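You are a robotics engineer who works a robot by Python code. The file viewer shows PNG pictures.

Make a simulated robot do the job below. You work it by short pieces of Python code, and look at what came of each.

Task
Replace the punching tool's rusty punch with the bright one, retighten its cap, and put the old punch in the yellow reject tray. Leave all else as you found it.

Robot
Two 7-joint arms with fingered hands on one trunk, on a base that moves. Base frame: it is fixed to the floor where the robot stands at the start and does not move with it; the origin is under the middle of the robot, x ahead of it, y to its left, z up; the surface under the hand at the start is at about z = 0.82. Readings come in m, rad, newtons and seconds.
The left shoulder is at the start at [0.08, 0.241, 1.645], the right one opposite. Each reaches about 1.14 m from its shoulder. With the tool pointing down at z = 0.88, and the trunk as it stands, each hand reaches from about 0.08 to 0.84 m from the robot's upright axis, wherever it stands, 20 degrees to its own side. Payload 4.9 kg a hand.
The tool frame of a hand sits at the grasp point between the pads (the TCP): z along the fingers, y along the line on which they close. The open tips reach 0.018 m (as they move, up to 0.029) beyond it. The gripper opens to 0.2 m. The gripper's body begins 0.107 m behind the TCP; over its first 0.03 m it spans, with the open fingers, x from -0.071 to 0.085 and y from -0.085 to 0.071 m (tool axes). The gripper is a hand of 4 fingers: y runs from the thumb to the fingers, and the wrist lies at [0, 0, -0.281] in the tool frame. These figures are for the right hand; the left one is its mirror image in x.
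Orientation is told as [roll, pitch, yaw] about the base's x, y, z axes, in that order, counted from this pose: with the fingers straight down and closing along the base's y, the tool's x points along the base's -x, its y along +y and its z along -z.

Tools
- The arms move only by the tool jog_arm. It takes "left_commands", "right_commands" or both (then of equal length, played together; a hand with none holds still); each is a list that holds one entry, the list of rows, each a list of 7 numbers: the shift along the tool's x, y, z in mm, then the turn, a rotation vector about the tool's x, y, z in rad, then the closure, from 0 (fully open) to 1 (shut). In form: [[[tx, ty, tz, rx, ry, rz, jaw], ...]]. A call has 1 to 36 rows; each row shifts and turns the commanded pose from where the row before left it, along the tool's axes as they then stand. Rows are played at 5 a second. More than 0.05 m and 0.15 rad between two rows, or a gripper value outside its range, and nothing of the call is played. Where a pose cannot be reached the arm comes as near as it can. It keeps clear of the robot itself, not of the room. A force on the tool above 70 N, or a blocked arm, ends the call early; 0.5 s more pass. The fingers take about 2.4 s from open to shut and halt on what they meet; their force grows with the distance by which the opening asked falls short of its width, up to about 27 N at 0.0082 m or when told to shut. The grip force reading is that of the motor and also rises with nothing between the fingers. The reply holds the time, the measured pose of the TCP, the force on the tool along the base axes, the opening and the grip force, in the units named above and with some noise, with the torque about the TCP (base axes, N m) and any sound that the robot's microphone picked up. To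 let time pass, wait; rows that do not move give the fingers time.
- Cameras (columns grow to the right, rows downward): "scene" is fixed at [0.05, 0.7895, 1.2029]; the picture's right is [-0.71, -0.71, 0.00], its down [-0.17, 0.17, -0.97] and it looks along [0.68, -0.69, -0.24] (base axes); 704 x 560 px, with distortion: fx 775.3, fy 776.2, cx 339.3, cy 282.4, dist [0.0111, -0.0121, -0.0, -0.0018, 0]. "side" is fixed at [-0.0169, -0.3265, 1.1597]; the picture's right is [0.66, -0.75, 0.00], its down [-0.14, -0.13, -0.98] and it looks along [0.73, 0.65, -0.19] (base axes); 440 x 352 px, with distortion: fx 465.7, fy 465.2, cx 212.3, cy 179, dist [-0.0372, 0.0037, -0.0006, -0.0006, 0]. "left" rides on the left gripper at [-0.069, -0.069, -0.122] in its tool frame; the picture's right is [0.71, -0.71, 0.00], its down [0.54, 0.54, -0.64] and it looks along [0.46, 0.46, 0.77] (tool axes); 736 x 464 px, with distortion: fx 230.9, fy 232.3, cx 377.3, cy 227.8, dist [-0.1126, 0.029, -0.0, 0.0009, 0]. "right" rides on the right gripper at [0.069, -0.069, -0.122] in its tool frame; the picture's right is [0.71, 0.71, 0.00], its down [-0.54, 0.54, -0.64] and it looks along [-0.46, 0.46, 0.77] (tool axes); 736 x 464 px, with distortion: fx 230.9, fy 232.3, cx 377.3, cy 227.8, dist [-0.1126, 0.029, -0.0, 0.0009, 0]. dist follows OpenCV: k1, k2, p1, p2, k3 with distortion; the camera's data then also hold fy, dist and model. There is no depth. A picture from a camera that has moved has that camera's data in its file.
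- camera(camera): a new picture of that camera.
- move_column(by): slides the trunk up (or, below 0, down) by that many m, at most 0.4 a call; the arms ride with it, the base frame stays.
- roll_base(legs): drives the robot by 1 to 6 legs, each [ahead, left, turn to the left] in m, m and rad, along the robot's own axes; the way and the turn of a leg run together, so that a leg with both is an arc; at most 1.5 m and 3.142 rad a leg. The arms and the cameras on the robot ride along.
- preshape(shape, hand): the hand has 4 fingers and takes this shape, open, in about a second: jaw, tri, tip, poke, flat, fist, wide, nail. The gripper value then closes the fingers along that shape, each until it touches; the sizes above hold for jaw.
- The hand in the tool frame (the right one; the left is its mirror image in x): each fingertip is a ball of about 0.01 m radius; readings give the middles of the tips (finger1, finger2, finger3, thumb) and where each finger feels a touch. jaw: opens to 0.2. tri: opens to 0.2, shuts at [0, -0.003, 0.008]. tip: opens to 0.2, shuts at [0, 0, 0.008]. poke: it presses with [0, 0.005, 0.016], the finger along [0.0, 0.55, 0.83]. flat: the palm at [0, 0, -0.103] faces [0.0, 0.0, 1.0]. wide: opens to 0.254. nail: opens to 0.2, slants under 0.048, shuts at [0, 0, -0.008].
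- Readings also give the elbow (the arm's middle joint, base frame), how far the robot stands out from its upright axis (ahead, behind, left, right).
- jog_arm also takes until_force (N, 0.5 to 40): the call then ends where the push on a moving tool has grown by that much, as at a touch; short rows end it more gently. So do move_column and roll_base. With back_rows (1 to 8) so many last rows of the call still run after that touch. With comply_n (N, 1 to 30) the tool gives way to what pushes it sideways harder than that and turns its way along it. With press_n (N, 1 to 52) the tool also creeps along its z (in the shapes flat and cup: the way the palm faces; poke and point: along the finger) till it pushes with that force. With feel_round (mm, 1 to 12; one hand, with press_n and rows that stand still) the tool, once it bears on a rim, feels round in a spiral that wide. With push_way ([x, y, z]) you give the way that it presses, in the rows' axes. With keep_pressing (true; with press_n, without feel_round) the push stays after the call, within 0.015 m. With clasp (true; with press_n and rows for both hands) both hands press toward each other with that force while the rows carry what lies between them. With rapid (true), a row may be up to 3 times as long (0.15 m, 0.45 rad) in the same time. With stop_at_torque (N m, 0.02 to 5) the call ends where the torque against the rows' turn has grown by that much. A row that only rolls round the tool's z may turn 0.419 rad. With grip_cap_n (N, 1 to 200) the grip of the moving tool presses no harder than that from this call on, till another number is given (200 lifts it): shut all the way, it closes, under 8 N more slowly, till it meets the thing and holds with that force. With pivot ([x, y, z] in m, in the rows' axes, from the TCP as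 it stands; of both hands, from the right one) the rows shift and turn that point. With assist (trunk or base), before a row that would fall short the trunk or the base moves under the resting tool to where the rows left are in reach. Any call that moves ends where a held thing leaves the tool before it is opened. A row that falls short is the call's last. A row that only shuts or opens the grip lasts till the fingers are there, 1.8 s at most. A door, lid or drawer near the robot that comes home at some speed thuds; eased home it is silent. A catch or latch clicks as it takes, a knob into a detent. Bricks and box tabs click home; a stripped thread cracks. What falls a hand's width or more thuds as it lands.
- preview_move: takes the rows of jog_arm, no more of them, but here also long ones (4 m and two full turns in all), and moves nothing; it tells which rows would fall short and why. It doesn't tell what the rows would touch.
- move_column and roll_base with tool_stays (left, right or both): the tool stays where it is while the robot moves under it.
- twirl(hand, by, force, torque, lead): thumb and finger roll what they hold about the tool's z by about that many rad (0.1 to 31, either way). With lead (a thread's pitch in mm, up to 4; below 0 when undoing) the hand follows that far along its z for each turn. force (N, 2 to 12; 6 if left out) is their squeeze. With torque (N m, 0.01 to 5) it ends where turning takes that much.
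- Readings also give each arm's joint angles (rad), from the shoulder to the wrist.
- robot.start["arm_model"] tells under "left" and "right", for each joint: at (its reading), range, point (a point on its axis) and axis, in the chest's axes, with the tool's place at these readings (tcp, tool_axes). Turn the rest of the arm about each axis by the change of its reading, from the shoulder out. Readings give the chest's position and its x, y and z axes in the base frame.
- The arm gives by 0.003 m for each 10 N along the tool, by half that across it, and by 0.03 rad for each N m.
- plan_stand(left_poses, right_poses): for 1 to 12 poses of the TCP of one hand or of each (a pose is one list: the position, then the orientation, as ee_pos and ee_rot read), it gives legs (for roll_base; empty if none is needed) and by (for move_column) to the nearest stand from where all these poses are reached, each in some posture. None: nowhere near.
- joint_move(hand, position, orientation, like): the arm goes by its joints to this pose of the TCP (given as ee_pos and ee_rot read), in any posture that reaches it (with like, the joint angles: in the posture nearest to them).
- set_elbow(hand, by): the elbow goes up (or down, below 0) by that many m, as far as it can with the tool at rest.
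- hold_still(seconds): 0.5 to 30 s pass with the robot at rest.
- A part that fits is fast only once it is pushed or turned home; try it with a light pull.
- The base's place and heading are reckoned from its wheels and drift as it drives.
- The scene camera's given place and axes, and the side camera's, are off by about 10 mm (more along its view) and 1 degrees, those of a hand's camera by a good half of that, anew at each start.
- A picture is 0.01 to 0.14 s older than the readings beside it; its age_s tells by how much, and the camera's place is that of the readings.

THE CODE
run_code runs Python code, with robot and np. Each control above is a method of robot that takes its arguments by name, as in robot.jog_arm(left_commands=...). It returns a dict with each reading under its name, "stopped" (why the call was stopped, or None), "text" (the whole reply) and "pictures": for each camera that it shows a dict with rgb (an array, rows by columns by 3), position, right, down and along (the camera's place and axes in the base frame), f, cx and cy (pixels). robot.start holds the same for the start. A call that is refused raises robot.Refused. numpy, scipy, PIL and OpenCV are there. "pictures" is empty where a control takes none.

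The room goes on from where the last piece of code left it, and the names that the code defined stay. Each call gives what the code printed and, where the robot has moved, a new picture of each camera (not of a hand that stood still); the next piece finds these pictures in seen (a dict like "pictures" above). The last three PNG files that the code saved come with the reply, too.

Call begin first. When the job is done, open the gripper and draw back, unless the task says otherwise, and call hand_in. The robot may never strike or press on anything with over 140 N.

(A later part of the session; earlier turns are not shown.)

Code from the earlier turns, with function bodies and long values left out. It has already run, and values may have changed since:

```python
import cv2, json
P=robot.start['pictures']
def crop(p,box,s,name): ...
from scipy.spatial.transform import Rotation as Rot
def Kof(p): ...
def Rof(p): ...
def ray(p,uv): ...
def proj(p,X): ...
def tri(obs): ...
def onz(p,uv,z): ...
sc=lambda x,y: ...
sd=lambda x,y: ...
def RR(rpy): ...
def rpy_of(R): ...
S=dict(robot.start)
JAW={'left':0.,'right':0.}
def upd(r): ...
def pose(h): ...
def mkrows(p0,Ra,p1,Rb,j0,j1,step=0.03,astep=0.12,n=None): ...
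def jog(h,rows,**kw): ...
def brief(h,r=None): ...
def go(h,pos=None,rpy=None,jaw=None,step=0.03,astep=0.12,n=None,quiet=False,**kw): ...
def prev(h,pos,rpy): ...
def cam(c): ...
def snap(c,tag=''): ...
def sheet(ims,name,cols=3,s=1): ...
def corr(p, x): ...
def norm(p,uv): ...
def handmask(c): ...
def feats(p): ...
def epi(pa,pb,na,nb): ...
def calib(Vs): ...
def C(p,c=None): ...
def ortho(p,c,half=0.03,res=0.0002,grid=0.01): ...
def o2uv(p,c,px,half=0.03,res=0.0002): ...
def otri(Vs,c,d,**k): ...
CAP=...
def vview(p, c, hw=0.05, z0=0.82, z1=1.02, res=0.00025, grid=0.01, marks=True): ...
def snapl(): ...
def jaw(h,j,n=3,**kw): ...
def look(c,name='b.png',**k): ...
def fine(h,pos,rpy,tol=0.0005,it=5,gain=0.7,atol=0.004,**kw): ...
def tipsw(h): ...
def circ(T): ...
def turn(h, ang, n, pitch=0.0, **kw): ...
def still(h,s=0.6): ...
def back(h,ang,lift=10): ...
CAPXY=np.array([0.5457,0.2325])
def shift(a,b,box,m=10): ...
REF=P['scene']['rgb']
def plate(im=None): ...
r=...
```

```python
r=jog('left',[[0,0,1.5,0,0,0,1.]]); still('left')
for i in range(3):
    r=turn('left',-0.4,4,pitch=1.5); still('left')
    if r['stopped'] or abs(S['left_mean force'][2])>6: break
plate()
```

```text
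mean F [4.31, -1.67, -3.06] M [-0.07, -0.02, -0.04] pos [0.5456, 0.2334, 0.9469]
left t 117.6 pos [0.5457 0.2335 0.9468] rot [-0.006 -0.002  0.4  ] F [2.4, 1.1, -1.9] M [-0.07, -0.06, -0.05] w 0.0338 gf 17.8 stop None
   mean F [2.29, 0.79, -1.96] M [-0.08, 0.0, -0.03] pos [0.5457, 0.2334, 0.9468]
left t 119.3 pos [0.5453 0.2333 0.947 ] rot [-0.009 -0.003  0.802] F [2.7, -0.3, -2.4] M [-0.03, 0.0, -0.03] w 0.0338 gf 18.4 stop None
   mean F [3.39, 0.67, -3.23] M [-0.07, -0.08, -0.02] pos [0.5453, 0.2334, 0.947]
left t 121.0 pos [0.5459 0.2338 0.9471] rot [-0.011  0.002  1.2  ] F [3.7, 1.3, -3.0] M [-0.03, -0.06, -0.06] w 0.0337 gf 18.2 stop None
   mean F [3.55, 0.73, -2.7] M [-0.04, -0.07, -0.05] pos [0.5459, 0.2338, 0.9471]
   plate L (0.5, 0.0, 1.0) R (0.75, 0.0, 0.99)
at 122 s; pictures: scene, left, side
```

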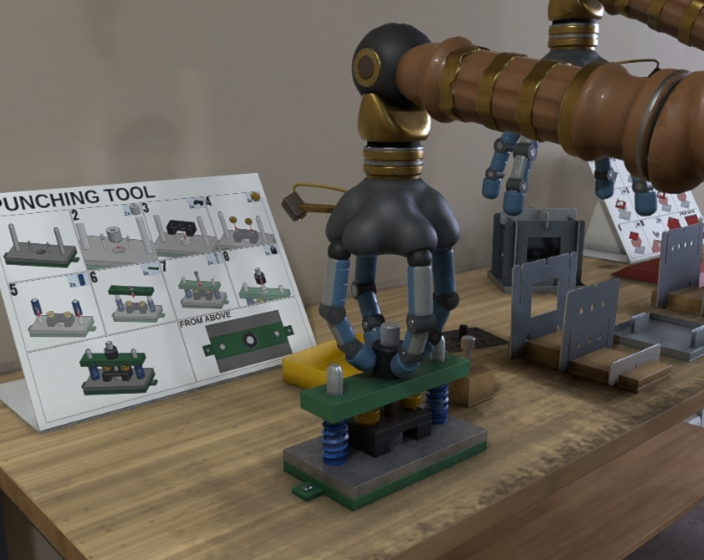

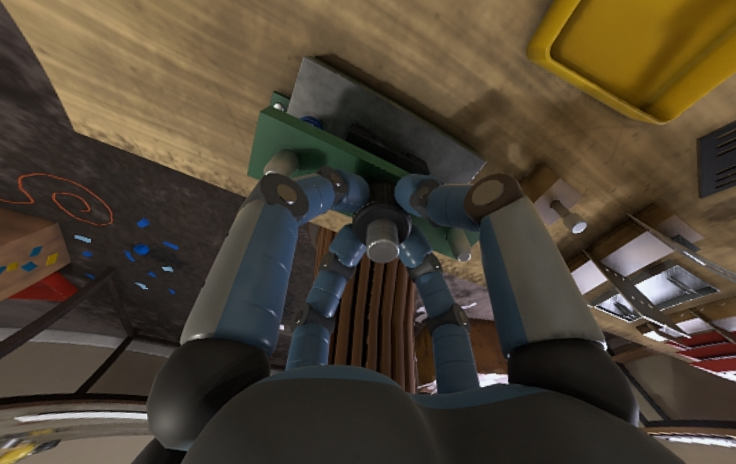

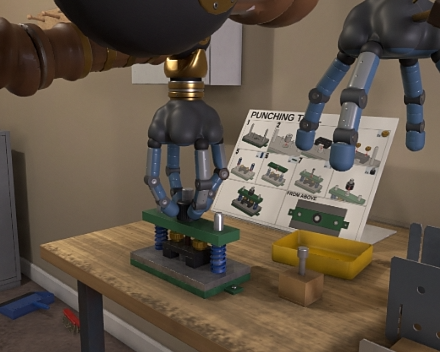

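```python
CMD={}
_jog=jog
def jog(h,rows,**kw):
    r=upd(robot.jog_arm(**{h+'_commands':[rows]},**kw)); JAW[h]=rows[-1][6]
    if h in CMD and not r['stopped'] and 'press_n' not in kw and 'comply_n' not in kw and 'pivot' not in kw:
        p,R=CMD[h]
        for w in rows: p=p+R@np.array(w[:3])/1000; R=R@Rot.from_rotvec(w[3:6]).as_matrix()
        CMD[h]=(p,R)
    else: CMD[h]=pose(h)
    return r
def err(h):
    p,R=pose(h);pc,Rc=CMD[h]; return np.r_[p-pc,Rot.from_matrix(R@Rc.T).as_rotvec()]
def adj(h,e):
    p,R=CMD[h]; CMD[h]=(p+e[:3],Rot.from_rotvec(e[3:]).as_matrix()@R)
def go(h,pos=None,rpy=None,jaw=None,step=0.03,astep=0.12,n=None,quiet=False,**kw):
    p0,Ra=CMD.get(h) or pose(h)
    p1=p0 if pos is None else np.array(pos,float); Rb=Ra if rpy is None else (RR(rpy) if np.ndim(rpy)==1 else rpy)
    j=JAW[h] if jaw is None else jaw
    rows=mkrows(p0,Ra,p1,Rb,j,j,step,astep,n)
    for i in range(0,len(rows),36):
        r=jog(h,rows[i:i+36],**kw)
        if r['stopped']: break
    if not quiet: brief(h,r)
    return r
jaw('left',0.75,n=2)
jog('left',[[0,0,-8,0,0,0,0.75]],until_force=8)
E=[err('left')]
for i in range(5):
    r=turn('left',1.04,3,stop_at_torque=0.3); E.append(err('left'))
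    if r['stopped']: break
E=np.array(E); print(E); e=E.mean(0); e[5]=0; adj('left',e)
if not r['stopped']:
    go('left',[*CAPXY,0.947],[0,0,-4.0],until_force=5)
    r=jaw('left',1.0,n=6,grip_cap_n=18); print(circ(tipsw('left')),r.get('left_touch'))
```

```text
left t 123.3 pos [0.5461 0.2338 0.9472] rot [-0.007  0.003  1.201] F [-0.3, 0.2, 0.3] M [0.01, 0.03, 0.01] w 0.0512 gf 0.1 stop None
[[-0.0351, -0.0005, 0.0073], [-0.0002, 0.035, 0.0084], [0.0348, -0.0014, 0.0078], [-0.0006, -0.0351, 0.0079]]
left t 125.2 pos [0.5453 0.2327 0.9557] rot [-0.001 -0.002  0.158] F [-0.4, -0.3, 0.1] M [-0.01, -0.01, -0.01] w 0.0512 gf 0.1 stop None
left t 126.1 pos [0.5436 0.2341 0.9566] rot [ 0.001 -0.008 -0.883] F [-0.1, -0.3, 0.0] M [0.02, 0.05, 0.01] w 0.0512 gf 0.0 stop None
left t 127.2 pos [0.5449 0.2329 0.9557] rot [ 0.005  0.    -1.922] F [-0.8, 0.3, -0.3] M [0.0, 0.03, -0.01] w 0.0512 gf 0.2 stop None
left t 128.4 pos [0.5447 0.2341 0.9574] rot [ 0.005  0.006 -2.962] F [0.5, 1.1, -0.6] M [-0.03, 0.01, 0.01] w 0.0512 gf 0.0 stop None
left t 129.5 pos [0.5448 0.2339 0.957 ] rot [-0.007  0.003  2.282] F [0.1, -0.5, 0.0] M [-0.03, -0.03, 0.0] w 0.0512 gf 0.0 stop None
[[-0.0006 -0.0008  0.0009  0.      0.      0.    ]
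 [-0.0008 -0.0011  0.0005  0.0047  0.0033 -0.003 ]
 [-0.0025  0.0003  0.0014 -0.0002 -0.0004 -0.004 ]
 [-0.0012 -0.0009  0.0005  0.0036  0.0007 -0.003 ]
 [-0.0014  0.0003  0.0022  0.0015 -0.0014 -0.003 ]
 [-0.0013  0.0001  0.0018  0.0076 -0.0018 -0.0022]]
left t 130.2 pos [0.5439 0.2311 0.9469] rot [-0.002  0.002  2.285] F [-0.1, 0.5, -0.6] M [-0.03, -0.01, -0.01] w 0.0512 gf 0.1 stop None
left t 132.1 pos [0.5442 0.2313 0.9465] rot [-0.004  0.002  2.283] F [0.5, 1.2, 0.4] M [0.03, -0.01, -0.03] w 0.0361 gf 12.9 stop None
[[-0.0269, -0.0002, 0.0079], [0.0001, 0.0252, 0.0062], [0.026, -0.0001, 0.007], [-0.0003, -0.0267, 0.0078]]
(array([0.5445, 0.2321]), np.float64(0.02620709102712745)) [[-0.0199, -0.0001, 0.0084], [0.0009, 0.018, 0.0074], [0.019, -0.0004, 0.0067], [-0.0005, -0.0212, 0.0085]]
at 132 s; pictures: scene, left, side
```

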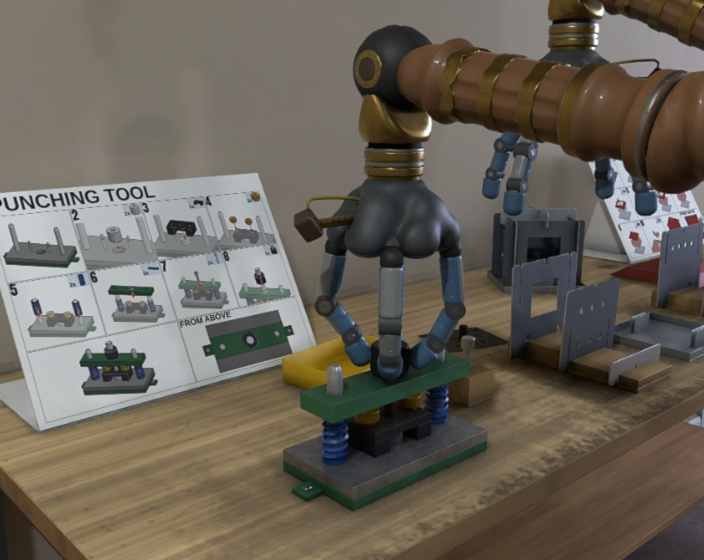

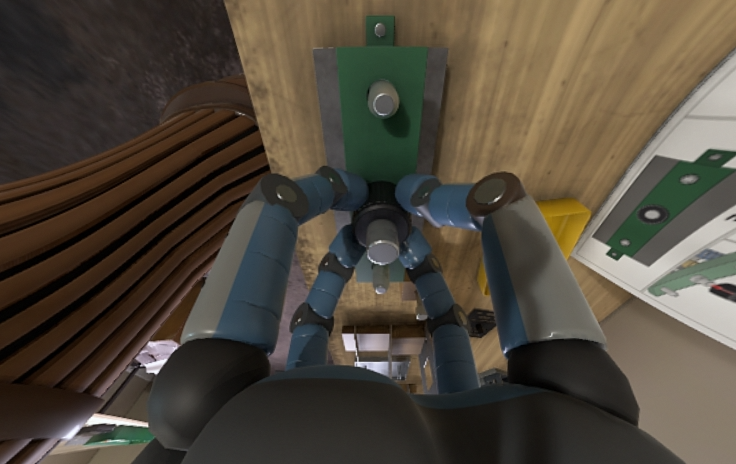

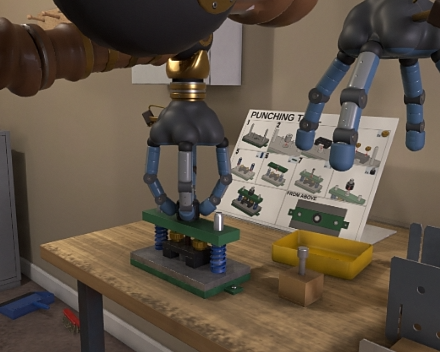

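```python
r=jog('left',[[0,0,-2,0,0,0,1.]]); still('left')
z0=pose('left')[0][2]
for i in range(10):
    r=turn('left',-0.5,4,pitch=2.0); still('left')
    if r['stopped'] or abs(S['left_mean force'][2])>6 or pose('left')[0][2]>z0+0.004: break
plate(); print(S['left_joint angles'])
_=look(CAP,hw=0.1,z0=0.86,z1=1.02)
```

```text
mean F [-0.17, 0.34, -4.35] M [0.06, 0.02, 0.0] pos [0.5457, 0.2317, 0.9474]
left t 134.7 pos [0.5461 0.2322 0.9476] rot [-0.003 -0.004  2.787] F [1.1, 0.0, -5.8] M [0.02, 0.04, -0.03] w 0.0353 gf 18.3 stop None
   mean F [0.11, -0.2, -4.99] M [0.04, 0.04, -0.03] pos [0.5461, 0.2322, 0.9476]
left t 136.4 pos [0.5459 0.2319 0.9478] rot [-0.001 -0.001 -2.998] F [1.0, 0.7, -5.5] M [0.05, -0.02, -0.04] w 0.0353 gf 17.7 stop None
   mean F [1.12, 0.94, -5.07] M [0.02, -0.05, -0.03] pos [0.5459, 0.2318, 0.9478]
left t 138.1 pos [0.5459 0.2329 0.9462] rot [ 0.     0.002 -2.499] F [3.0, 0.9, -4.7] M [-0.02, -0.06, -0.04] w 0.0351 gf 18.2 stop None
   mean F [3.22, 0.01, -5.12] M [0.02, -0.05, -0.03] pos [0.5459, 0.2329, 0.9462]
left t 139.8 pos [0.546  0.2327 0.9464] rot [ 0.001  0.    -2.003] F [3.3, 1.1, -4.9] M [-0.03, -0.05, -0.07] w 0.035 gf 18.1 stop None
   mean F [2.42, 1.23, -5.15] M [0.0, -0.04, -0.04] pos [0.5461, 0.2327, 0.9464]
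left t 141.5 pos [0.5464 0.233  0.9463] rot [-0.003  0.002 -1.495] F [1.5, 2.7, -2.7] M [-0.01, 0.01, 0.02] w 0.0351 gf 18.5 stop None
   mean F [2.25, 2.12, -2.41] M [-0.06, -0.04, -0.04] pos [0.5463, 0.2331, 0.9463]
left t 143.2 pos [0.5463 0.233  0.9471] rot [ 0.     0.001 -1.   ] F [1.6, 3.5, -3.0] M [-0.02, -0.01, -0.09] w 0.0351 gf 18.6 stop None
   mean F [1.86, 2.89, -4.72] M [-0.03, -0.02, -0.05] pos [0.5463, 0.233, 0.9472]
left t 145.0 pos [0.546  0.2332 0.9471] rot [ 0.    -0.002 -0.501] F [1.2, 2.8, -2.1] M [-0.05, -0.06, -0.02] w 0.0353 gf 18.3 stop None
   mean F [1.38, 3.1, -2.27] M [-0.04, -0.04, -0.01] pos [0.546, 0.2332, 0.9471]
left t 146.7 pos [0.5459 0.2325 0.9479] rot [-0.001 -0.002 -0.001] F [1.0, 2.0, -1.9] M [-0.01, -0.09, -0.04] w 0.0353 gf 17.8 stop None
   mean F [1.16, 2.9, -1.91] M [-0.02, -0.03, -0.04] pos [0.5459, 0.2325, 0.9479]
left t 148.4 pos [0.5456 0.2323 0.948 ] rot [-0.002 -0.001  0.501] F [1.5, 2.6, -1.3] M [0.04, -0.03, -0.03] w 0.0358 gf 18.2 stop None
   mean F [0.78, 2.64, -2.18] M [0.02, -0.05, -0.01] pos [0.5455, 0.2323, 0.948]
left t 150.2 pos [0.5455 0.232  0.9481] rot [-0.001 -0.002  1.004] F [-0.7, 1.7, -0.7] M [0.04, 0.03, -0.03] w 0.0358 gf 18.3 stop None
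   mean F [-0.17, 1.82, -1.22] M [0.04, 0.01, -0.05] pos [0.5454, 0.232, 0.9484]
   plate L (0.75, 0.0, 1.0) R (0.5, 0.0, 0.99)
[-0.079, 0.014, 0.058, 1.737, -0.003, -1.745, 2.592]
at 151 s; pictures: scene, left, side, b.png
```

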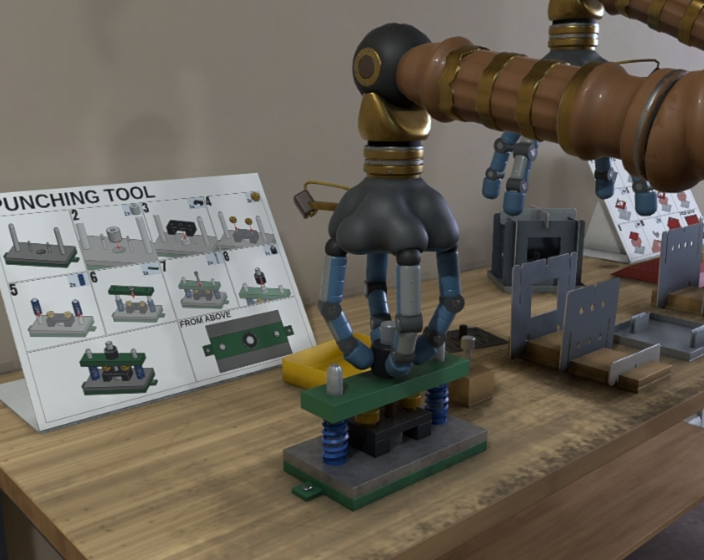

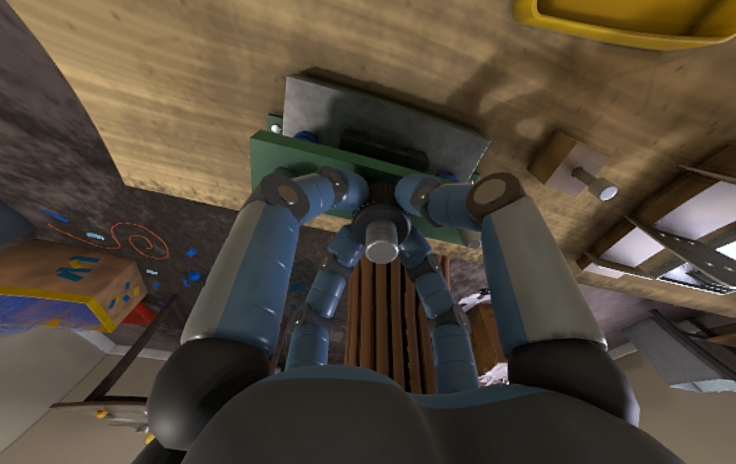

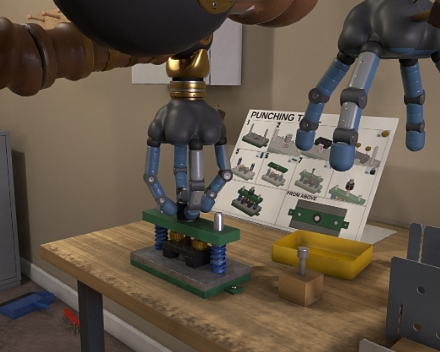

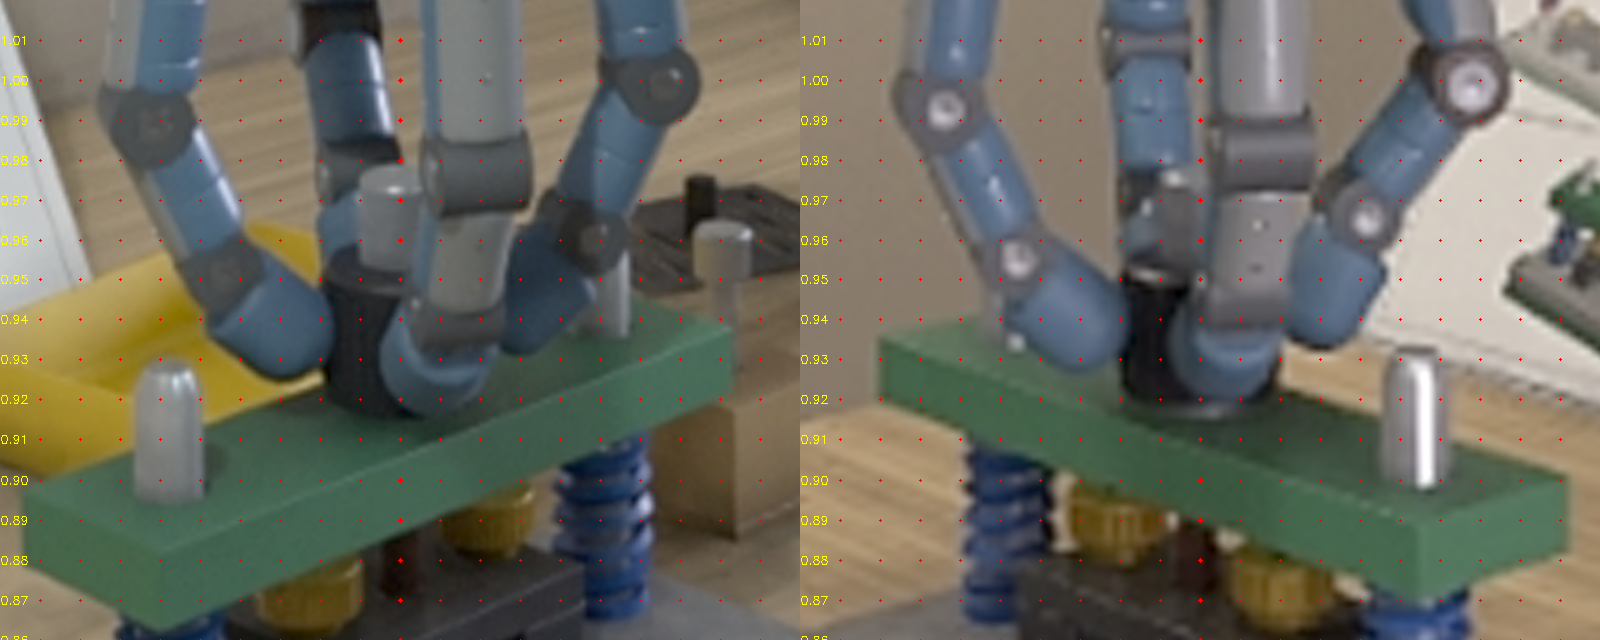

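```python
for i in range(5):
    r=jog('left',[[0,0,-1.2,0,0,0,1.]]); still('left'); plate()
    if S['left_mean force'][2]<-4.5: break
```

```text
mean F [-0.29, 0.51, -4.59] M [0.03, 0.01, -0.06] pos [0.5457, 0.2321, 0.9484]
   plate L (0.75, 0.0, 1.0) R (0.5, -0.25, 0.99)
at 152 s; pictures: scene, side
```

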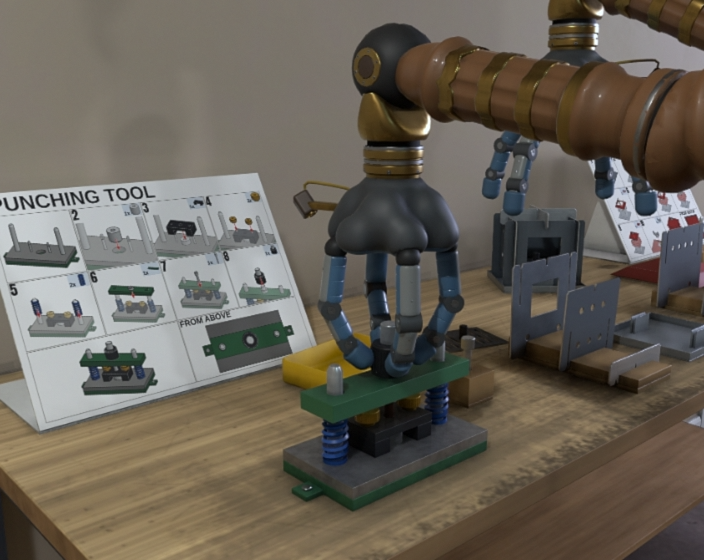

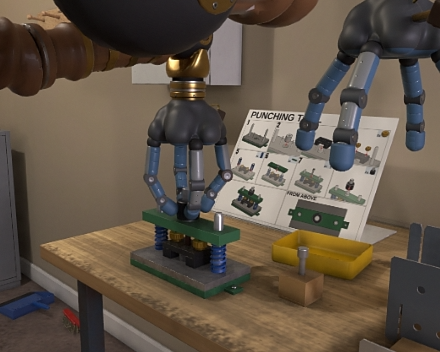

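```python
TOT=13.8
def regrip(z,yaw_to,ang,cap=18):
    jaw('left',0.75,n=2)
    jog('left',[[0,0,-8,0,0,0,0.75]],until_force=8)
    r=turn('left',ang,int(np.ceil(abs(ang)/0.35)),stop_at_torque=0.3)
    assert not r['stopped']
    r=go('left',[*CAPXY,z],[0,0,yaw_to],until_force=5); assert not r['stopped']
    r=jaw('left',1.0,n=6,grip_cap_n=cap); print(circ(tipsw('left')))
regrip(0.949,-4.0,5.0)
r=jog('left',[[0,0,-1.5,0,0,0,1.]]); still('left')
z0=pose('left')[0][2]
for i in range(10):
    r=turn('left',-0.5,4,pitch=1.7); still('left'); TOT+=0.5
    if r['stopped'] or abs(S['left_mean force'][2])>6.5 or pose('left')[0][2]>z0+0.004: break
plate(); print(TOT,S['left_joint angles'])
_=look(CAP,hw=0.1,z0=0.86,z1=1.02)
```

```text
left t 153.8 pos [0.546  0.2321 0.9486] rot [-0.001 -0.002  1.   ] F [-1.4, -0.2, -0.8] M [0.03, 0.0, 0.0] w 0.0509 gf 0.1 stop None
[[-0.0343, 0.0004, 0.0077], [0.0007, 0.0348, 0.0073], [0.034, 0.0002, 0.0089], [-0.0008, -0.0349, 0.0077]]
left t 158.0 pos [0.5454 0.2321 0.9596] rot [-0.004  0.     2.278] F [0.7, 0.7, 0.5] M [-0.01, 0.05, 0.03] w 0.0509 gf 0.1 stop None
left t 158.7 pos [0.5461 0.2331 0.9462] rot [-0.001 -0.001  2.282] F [0.0, -0.4, -0.3] M [0.03, -0.02, -0.01] w 0.0509 gf 0.1 stop None
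left t 160.8 pos [0.5448 0.2322 0.9461] rot [-0.004  0.     2.283] F [0.2, 0.3, -1.0] M [0.01, 0.01, 0.0] w 0.0378 gf 18.6 stop None
[[-0.0261, -0.0002, 0.0067], [0.0, 0.026, 0.0064], [0.027, 0.0001, 0.0069], [-0.0003, -0.0272, 0.0072]]
(array([0.5456, 0.2323]), np.float64(0.02658242921753368))
   mean F [0.0, -0.04, -5.03] M [-0.01, 0.0, 0.04] pos [0.5451, 0.2322, 0.9464]
left t 163.0 pos [0.5461 0.232  0.9479] rot [-0.003 -0.002  2.781] F [1.1, -0.2, -5.8] M [0.02, -0.01, -0.07] w 0.0378 gf 17.5 stop None
   mean F [0.54, -0.3, -6.08] M [0.01, -0.02, -0.06] pos [0.5461, 0.232, 0.9479]
left t 164.9 pos [0.5458 0.2321 0.9478] rot [-0.004  0.001 -2.997] F [0.0, 0.5, -2.6] M [0.01, 0.01, -0.02] w 0.0381 gf 18.0 stop None
   mean F [-0.76, -0.75, -2.58] M [0.03, 0.02, -0.04] pos [0.5458, 0.232, 0.9479]
left t 166.6 pos [0.5456 0.2326 0.9483] rot [-0.003 -0.001 -2.501] F [-0.6, -0.2, -5.0] M [0.01, 0.01, -0.04] w 0.0379 gf 17.6 stop None
   mean F [0.04, -0.01, -5.53] M [-0.01, 0.0, 0.0] pos [0.5457, 0.2326, 0.9483]
left t 168.4 pos [0.5457 0.2329 0.9483] rot [-0.004  0.005 -1.999] F [3.3, 1.2, -3.8] M [0.03, -0.02, -0.05] w 0.0379 gf 17.9 stop None
   mean F [2.6, 0.22, -2.59] M [0.02, -0.02, -0.03] pos [0.5457, 0.2329, 0.9483]
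left t 170.1 pos [0.5456 0.2318 0.9478] rot [-0.002  0.003 -1.503] F [3.5, 1.6, -4.0] M [-0.03, -0.04, -0.03] w 0.0379 gf 17.5 stop None
   mean F [3.72, 0.38, -3.06] M [-0.02, -0.06, -0.05] pos [0.5456, 0.2318, 0.9478]
left t 171.8 pos [0.5455 0.2318 0.9478] rot [ 0.004  0.002 -0.999] F [2.1, 1.6, -3.2] M [0.03, 0.0, -0.04] w 0.0379 gf 17.8 stop None
   mean F [2.37, 1.9, -2.46] M [0.01, -0.03, -0.02] pos [0.5455, 0.2318, 0.9479]
left t 173.5 pos [0.5455 0.2321 0.948 ] rot [ 0.     0.006 -0.504] F [0.1, 2.5, -1.7] M [0.01, -0.04, -0.02] w 0.0379 gf 18.3 stop None
   mean F [1.91, 1.92, -2.53] M [0.01, -0.01, -0.01] pos [0.5455, 0.2321, 0.948]
left t 175.2 pos [0.5452 0.2323 0.9481] rot [ 0.    -0.002  0.005] F [1.5, 2.3, -2.2] M [0.0, -0.03, -0.01] w 0.0379 gf 19.2 stop None
   mean F [1.48, 2.32, -2.38] M [-0.01, -0.02, -0.03] pos [0.5452, 0.2323, 0.9481]
left t 176.9 pos [0.5465 0.2328 0.9474] rot [-0.002  0.002  0.498] F [2.0, 1.9, -2.7] M [-0.03, -0.02, -0.07] w 0.0379 gf 17.9 stop None
   mean F [1.11, 2.0, -2.54] M [0.0, 0.0, -0.05] pos [0.5464, 0.2327, 0.9474]
left t 178.6 pos [0.5463 0.2326 0.9475] rot [-0.001 -0.001  0.994] F [0.0, 1.2, -2.0] M [-0.01, -0.01, -0.08] w 0.0379 gf 17.8 stop None
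   mean F [-0.24, 0.88, -2.61] M [0.01, -0.01, -0.02] pos [0.5464, 0.2327, 0.9475]
   plate L (0.75, 0.0, 1.0) R (0.75, 0.0, 0.99)
18.8 [-0.061, 0.016, 0.044, 1.735, -0.002, -1.745, 2.581]
at 179 s; pictures: scene, side, b.png
```

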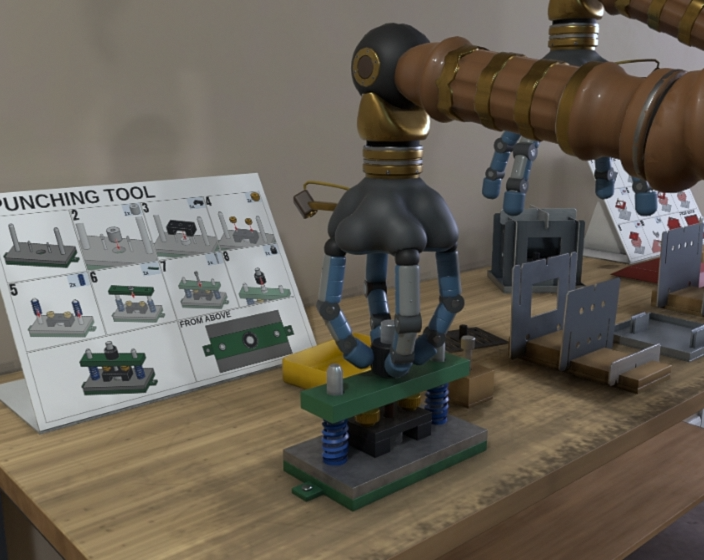

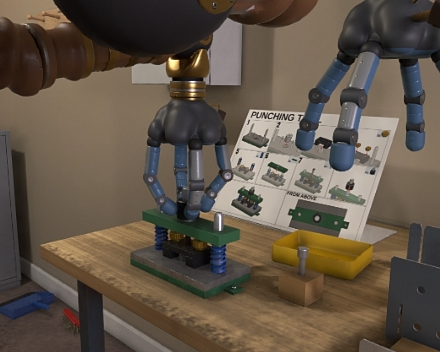

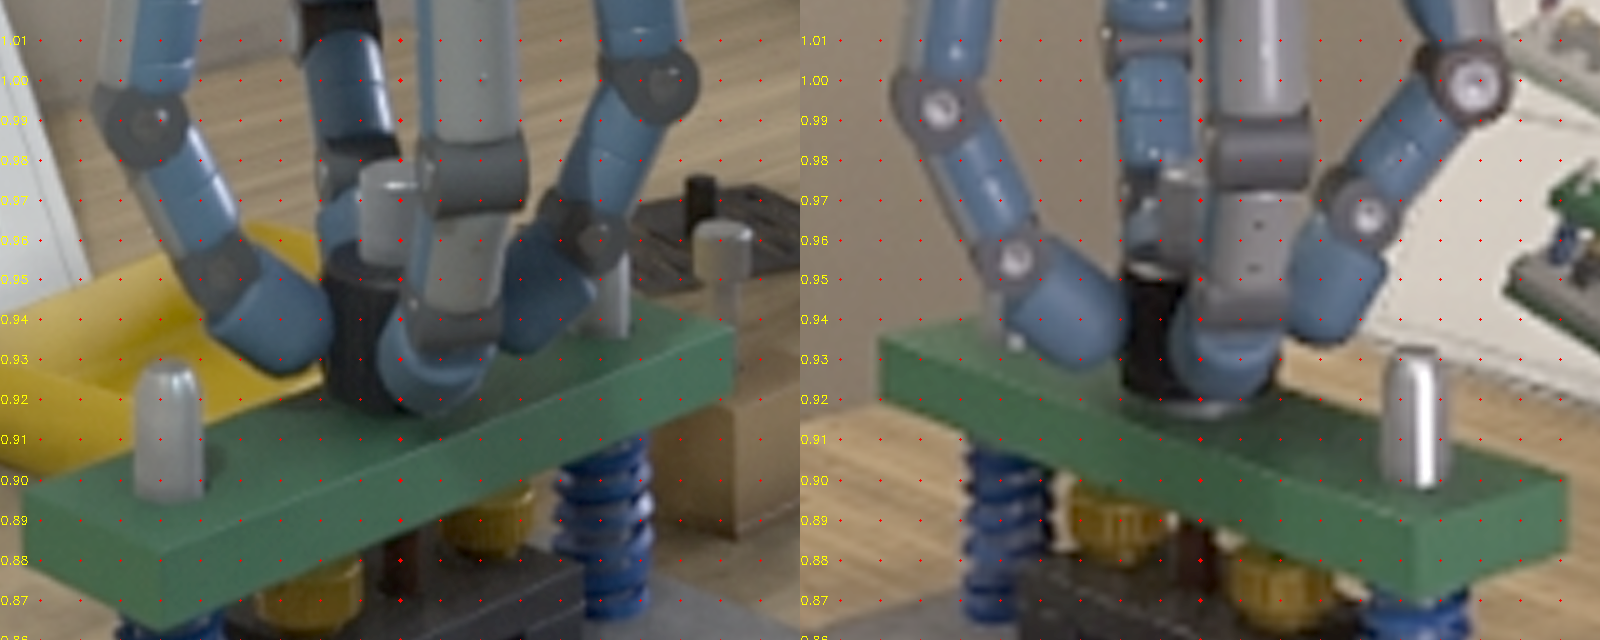

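```python
for i in range(6):
    r=jog('left',[[0,0,-1.2,0,0,0,1.]]); still('left'); plate()
    if S['left_mean force'][2]<-6: break
```

```text
mean F [1.19, 2.2, -5.06] M [-0.01, -0.06, -0.08] pos [0.5463, 0.2327, 0.9477]
   plate L (0.75, 0.0, 1.0) R (0.75, 0.0, 0.99)
   mean F [1.24, 2.17, -7.57] M [0.05, -0.06, 0.0] pos [0.5462, 0.2327, 0.9479]
   plate L (0.75, -0.25, 1.0) R (0.75, 0.0, 0.99)
at 181 s; pictures: scene, side
```

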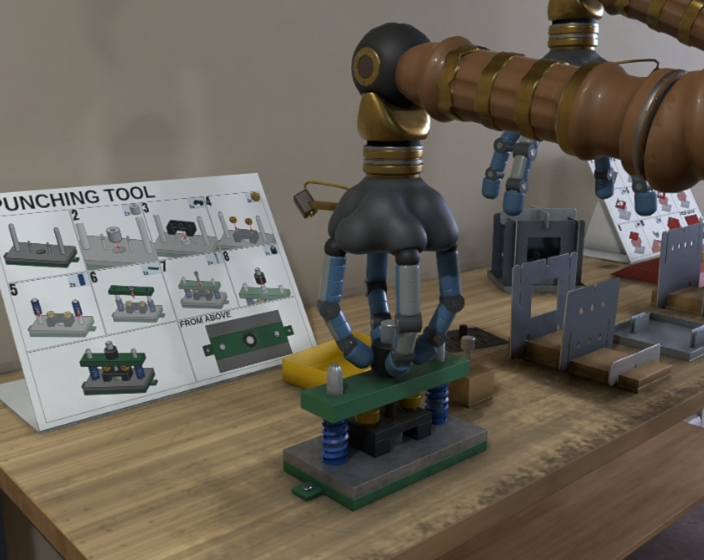

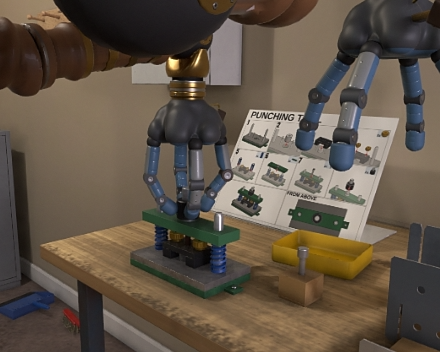

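```python
jog('left',[[0,0,3,0,0,0,1.]])
regrip(0.951,-4.0,5.0)
r=jog('left',[[0,0,-1.5,0,0,0,1.]]); still('left')
z0=pose('left')[0][2]
for i in range(10):
    r=turn('left',-0.5,4,pitch=1.7); still('left'); TOT+=0.5
    if r['stopped'] or abs(S['left_mean force'][2])>7.5 or pose('left')[0][2]>z0+0.004: break
plate(); print(TOT,S['left_joint angles'])
for i in range(5):
    r=jog('left',[[0,0,-1.2,0,0,0,1.]]); still('left'); plate()
    if S['left_mean force'][2]<-5: break
_=look(CAP,hw=0.1,z0=0.86,z1=1.02)
```

```text
left t 183.1 pos [0.5464 0.2315 0.9475] rot [ 0.    -0.001  0.993] F [0.3, -0.1, 0.3] M [-0.02, 0.0, -0.01] w 0.0504 gf 0.0 stop None
[[-0.0347, 0.0, 0.0081], [-0.0007, 0.0333, 0.0078], [0.0338, 0.0003, 0.0085], [-0.0008, -0.034, 0.0077]]
left t 187.3 pos [0.5452 0.2318 0.9556] rot [ 0.001 -0.003  2.273] F [-0.4, 0.2, -1.0] M [0.02, 0.0, 0.01] w 0.0506 gf 0.0 stop None
left t 188.0 pos [0.5456 0.2322 0.9473] rot [ 0.001 -0.004  2.279] F [0.0, 0.1, 0.8] M [0.02, -0.02, 0.0] w 0.0506 gf 0.1 stop None
left t 190.1 pos [0.5457 0.2325 0.9469] rot [ 0.    -0.004  2.279] F [0.8, 0.6, -0.8] M [0.03, 0.0, -0.03] w 0.0346 gf 18.1 stop None
[[-0.0261, 0.0009, 0.0078], [0.0003, 0.0257, 0.0085], [0.0262, -0.0001, 0.0077], [0.0003, -0.0261, 0.0082]]
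(array([0.5459, 0.2326]), np.float64(0.026031772138794766))
   mean F [0.25, -0.21, -3.38] M [0.01, 0.05, -0.02] pos [0.5458, 0.2325, 0.9471]
left t 192.4 pos [0.5457 0.2324 0.9474] rot [0.003 0.    2.784] F [1.0, 0.8, -4.8] M [0.07, -0.07, -0.07] w 0.0345 gf 18.0 stop None
   mean F [0.68, 0.37, -4.36] M [0.02, -0.01, -0.02] pos [0.546, 0.2324, 0.9473]
left t 194.1 pos [0.546  0.2322 0.9474] rot [-0.003 -0.001 -3.003] F [0.1, -0.4, -3.3] M [-0.02, -0.03, -0.01] w 0.0345 gf 17.8 stop None
   mean F [-0.3, 0.08, -4.54] M [0.0, 0.01, 0.01] pos [0.5461, 0.2322, 0.9475]
left t 195.9 pos [0.5458 0.2325 0.9477] rot [ 0.004  0.002 -2.499] F [0.9, -1.1, -4.1] M [-0.01, -0.02, -0.07] w 0.0345 gf 18.1 stop None
   mean F [0.95, -0.03, -4.79] M [0.03, -0.01, -0.02] pos [0.5456, 0.2322, 0.9477]
left t 197.7 pos [0.546  0.2321 0.9477] rot [-0.001 -0.001 -2.006] F [2.1, 1.1, -4.1] M [-0.02, -0.06, -0.04] w 0.0346 gf 18.0 stop None
   mean F [1.59, 1.57, -4.61] M [0.04, -0.04, 0.0] pos [0.546, 0.2321, 0.9477]
left t 199.4 pos [0.5469 0.2319 0.9487] rot [-0.004  0.001 -1.503] F [1.9, 2.3, -1.6] M [0.02, -0.01, -0.03] w 0.0346 gf 18.0 stop None
   mean F [1.38, 2.15, -2.25] M [0.02, -0.03, -0.02] pos [0.5469, 0.2319, 0.9487]
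left t 201.2 pos [0.5467 0.2321 0.9488] rot [ 0.003  0.002 -1.002] F [2.5, 2.2, -2.5] M [-0.02, -0.02, -0.03] w 0.0346 gf 17.9 stop None
   mean F [1.9, 2.87, -2.27] M [-0.02, -0.02, -0.09] pos [0.5467, 0.2321, 0.9488]
left t 203.0 pos [0.5468 0.2322 0.949 ] rot [ 0.001 -0.001 -0.503] F [1.5, 2.5, -2.3] M [0.01, 0.0, -0.04] w 0.0346 gf 17.5 stop None
   mean F [1.44, 2.94, -1.95] M [0.0, -0.02, -0.06] pos [0.5468, 0.2322, 0.9489]
left t 204.8 pos [0.5466 0.2324 0.949 ] rot [-0.002  0.    -0.004] F [1.0, 3.6, -1.6] M [0.03, -0.03, -0.04] w 0.0345 gf 17.9 stop None
   mean F [0.81, 3.01, -1.93] M [0.0, -0.05, 0.0] pos [0.5466, 0.2324, 0.949]
left t 206.6 pos [0.5449 0.2337 0.9477] rot [-0.004 -0.001  0.499] F [0.6, 2.4, -3.0] M [0.0, -0.04, -0.07] w 0.0345 gf 18.2 stop None
   mean F [1.0, 2.22, -1.92] M [0.02, -0.02, -0.02] pos [0.5449, 0.2337, 0.9477]
left t 208.3 pos [0.5447 0.2337 0.9479] rot [ 0.001 -0.001  0.997] F [1.4, 2.1, -1.9] M [0.03, -0.08, -0.02] w 0.0345 gf 17.9 stop None
   mean F [1.17, 2.02, -1.68] M [0.01, -0.08, 0.06] pos [0.5447, 0.2337, 0.9479]
   plate L (0.75, 0.0, 1.0) R (0.75, 0.0, 0.99)
23.8 [-0.051, 0.016, 0.031, 1.737, -0.002, -1.747, 2.587]
   mean F [1.25, 1.96, -3.67] M [0.02, -0.06, 0.03] pos [0.5447, 0.2337, 0.948]
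   plate L (0.75, 0.0, 1.0) R (0.75, 0.0, 0.99)
   mean F [1.8, 2.02, -6.24] M [0.02, -0.05, 0.0] pos [0.5445, 0.2337, 0.9482]
   plate L (0.75, -0.25, 1.0) R (0.75, 0.0, 0.99)
at 211 s; pictures: scene, left, side, b.png
```

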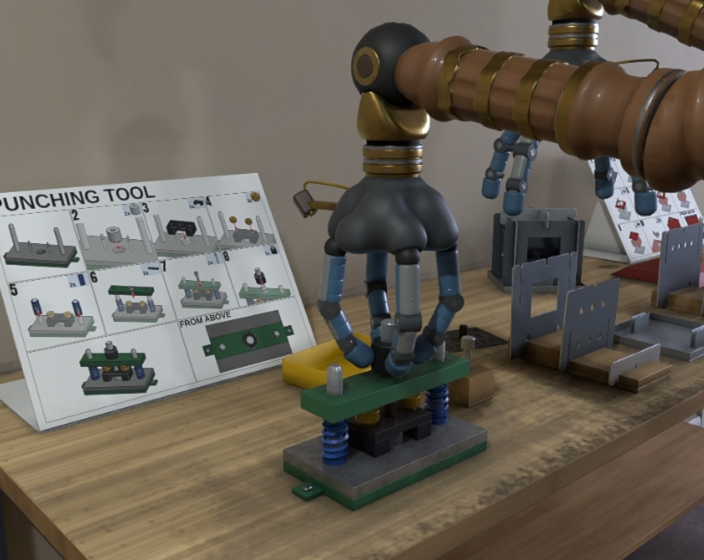

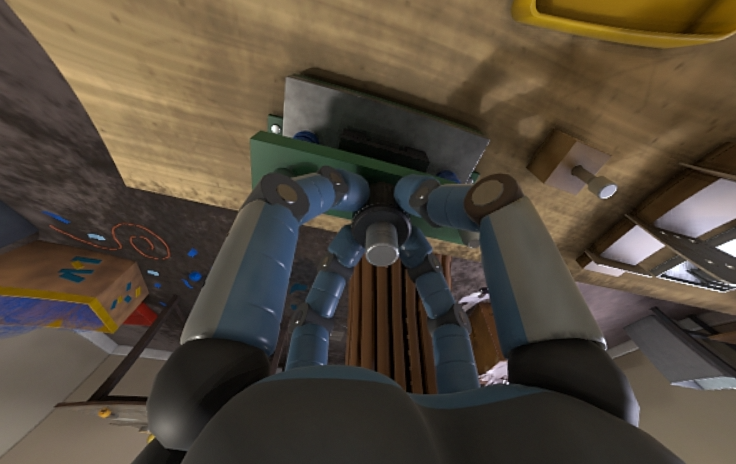

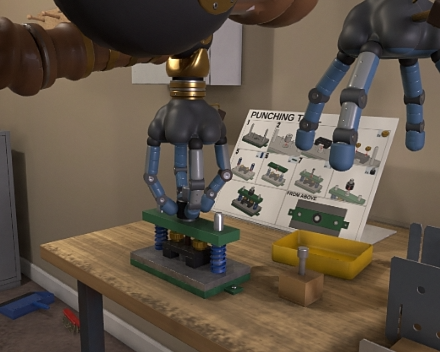

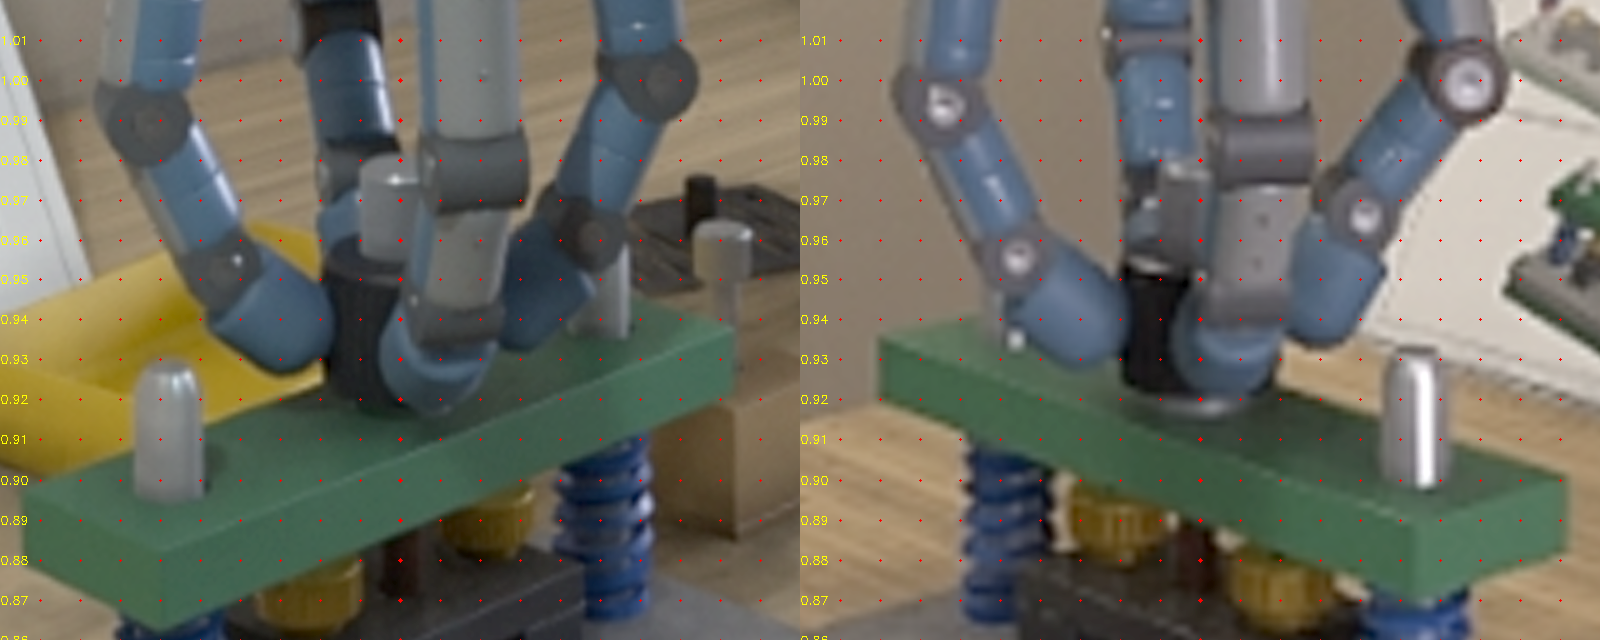

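```python
import io,contextlib
def quiet(f,*a,**k):
    with contextlib.redirect_stdout(io.StringIO()): return f(*a,**k)
def regrip(z,yaw_to,ang,cap=18):
    quiet(jaw,'left',0.75,n=2)
    jog('left',[[0,0,-8,0,0,0,0.75]],until_force=8)
    r=quiet(turn,'left',ang,int(np.ceil(abs(ang)/0.35)),stop_at_torque=0.3)
    assert not r['stopped']
    print('err',err('left')); e=err('left'); adj('left',e*0.7)
    r=go('left',[*CAPXY,z],[0,0,yaw_to],until_force=5); assert not r['stopped']
    r=quiet(jaw,'left',1.0,n=6,grip_cap_n=cap); print(circ(tipsw('left')))
free=False
for k in range(2):
    jog('left',[[0,0,2.5,0,0,0,1.]])
    regrip(0.951+k*0.001,-4.0,5.0)
    r=jog('left',[[0,0,-2,0,0,0,1.]]); still('left')
    z0=pose('left')[0][2]
    for i in range(10):
        r=quiet(turn,'left',-0.5,4,pitch=1.7); m=r['left_moment'][2]; quiet(still,'left'); TOT+=0.5
        print(round(TOT,1),r['left_ee_pos'],S['left_mean force'],m,[l for l in r['text'].split('\n') if 'sound' in l or 'hear' in l])
        if r['stopped'] or abs(S['left_mean force'][2])>7.5: break
    z1=pose('left')[0][2]
    for i in range(5):
        r=jog('left',[[0,0,-1.2,0,0,0,1.]]); still('left'); plate()
        if S['left_mean force'][2]<-5: break
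    else: free=True
    if free or pose('left')[1][0,0]>0 : break
print(free)
_=look(CAP,hw=0.1,z0=0.86,z1=1.02)
```

```text
err [-0.0008 -0.0011 -0.0047 -0.0005  0.0022 -0.0032]
left t 217.8 pos [0.5464 0.2329 0.9501] rot [ 0.002 -0.001  2.281] F [0.3, 0.0, 0.5] M [-0.01, 0.0, 0.0] w 0.0495 gf 0.0 stop None
(array([0.5464, 0.2334]), np.float64(0.02660624048280776))
   mean F [0.18, -0.1, -4.08] M [0.02, 0.01, 0.01] pos [0.547, 0.2352, 0.9496]
24.3 [0.5464, 0.2355, 0.9496] [0.12, -0.17, -3.83] -0.03 []
24.8 [0.5463, 0.2354, 0.9496] [0.45, 0.01, -3.39] -0.04 []
25.3 [0.5463, 0.2339, 0.9519] [-0.26, 0.03, -2.51] 0.01 []
25.8 [0.5462, 0.234, 0.9521] [-0.03, 0.17, -2.33] 0.02 []
26.3 [0.5466, 0.2335, 0.9522] [0.04, -0.1, -2.43] 0.02 []
26.8 [0.5465, 0.2327, 0.9525] [-0.18, -0.27, -2.24] 0.03 []
27.3 [0.5463, 0.2338, 0.951] [0.17, -0.43, -2.17] -0.01 []
27.8 [0.5472, 0.2331, 0.9525] [0.32, -0.13, -2.66] 0.02 []
28.3 [0.5457, 0.2335, 0.9529] [0.17, 0.25, -2.48] 0.04 []
28.8 [0.5456, 0.2334, 0.9517] [-0.65, -0.41, -2.39] 0.01 []
   mean F [-0.06, 0.06, -2.04] M [0.02, -0.03, 0.0] pos [0.5478, 0.234, 0.9524]
   plate L (-0.5, 0.0, 1.0) R (-0.25, 0.25, 0.99)
   mean F [0.34, 0.09, -2.43] M [-0.01, -0.01, -0.01] pos [0.546, 0.2322, 0.955]
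   plate L (-0.5, 0.0, 1.0) R (-0.25, 0.25, 0.99)
   mean F [-0.06, 0.36, -2.16] M [0.02, -0.02, 0.03] pos [0.5465, 0.2323, 0.9548]
   plate L (-0.5, 0.0, 1.0) R (-0.25, 0.25, 0.99)
   mean F [-0.56, -0.04, -2.38] M [-0.02, 0.01, -0.01] pos [0.5469, 0.2327, 0.9566]
   plate L (-0.5, 0.0, 1.0) R (-0.25, 0.0, 0.99)
   mean F [0.24, 0.14, -2.64] M [0.01, 0.03, -0.01] pos [0.5458, 0.233, 0.9572]
   plate L (-0.5, 0.0, 1.0) R (-0.25, 0.0, 0.99)
True
at 246 s; pictures: scene, left, side, b.png
```

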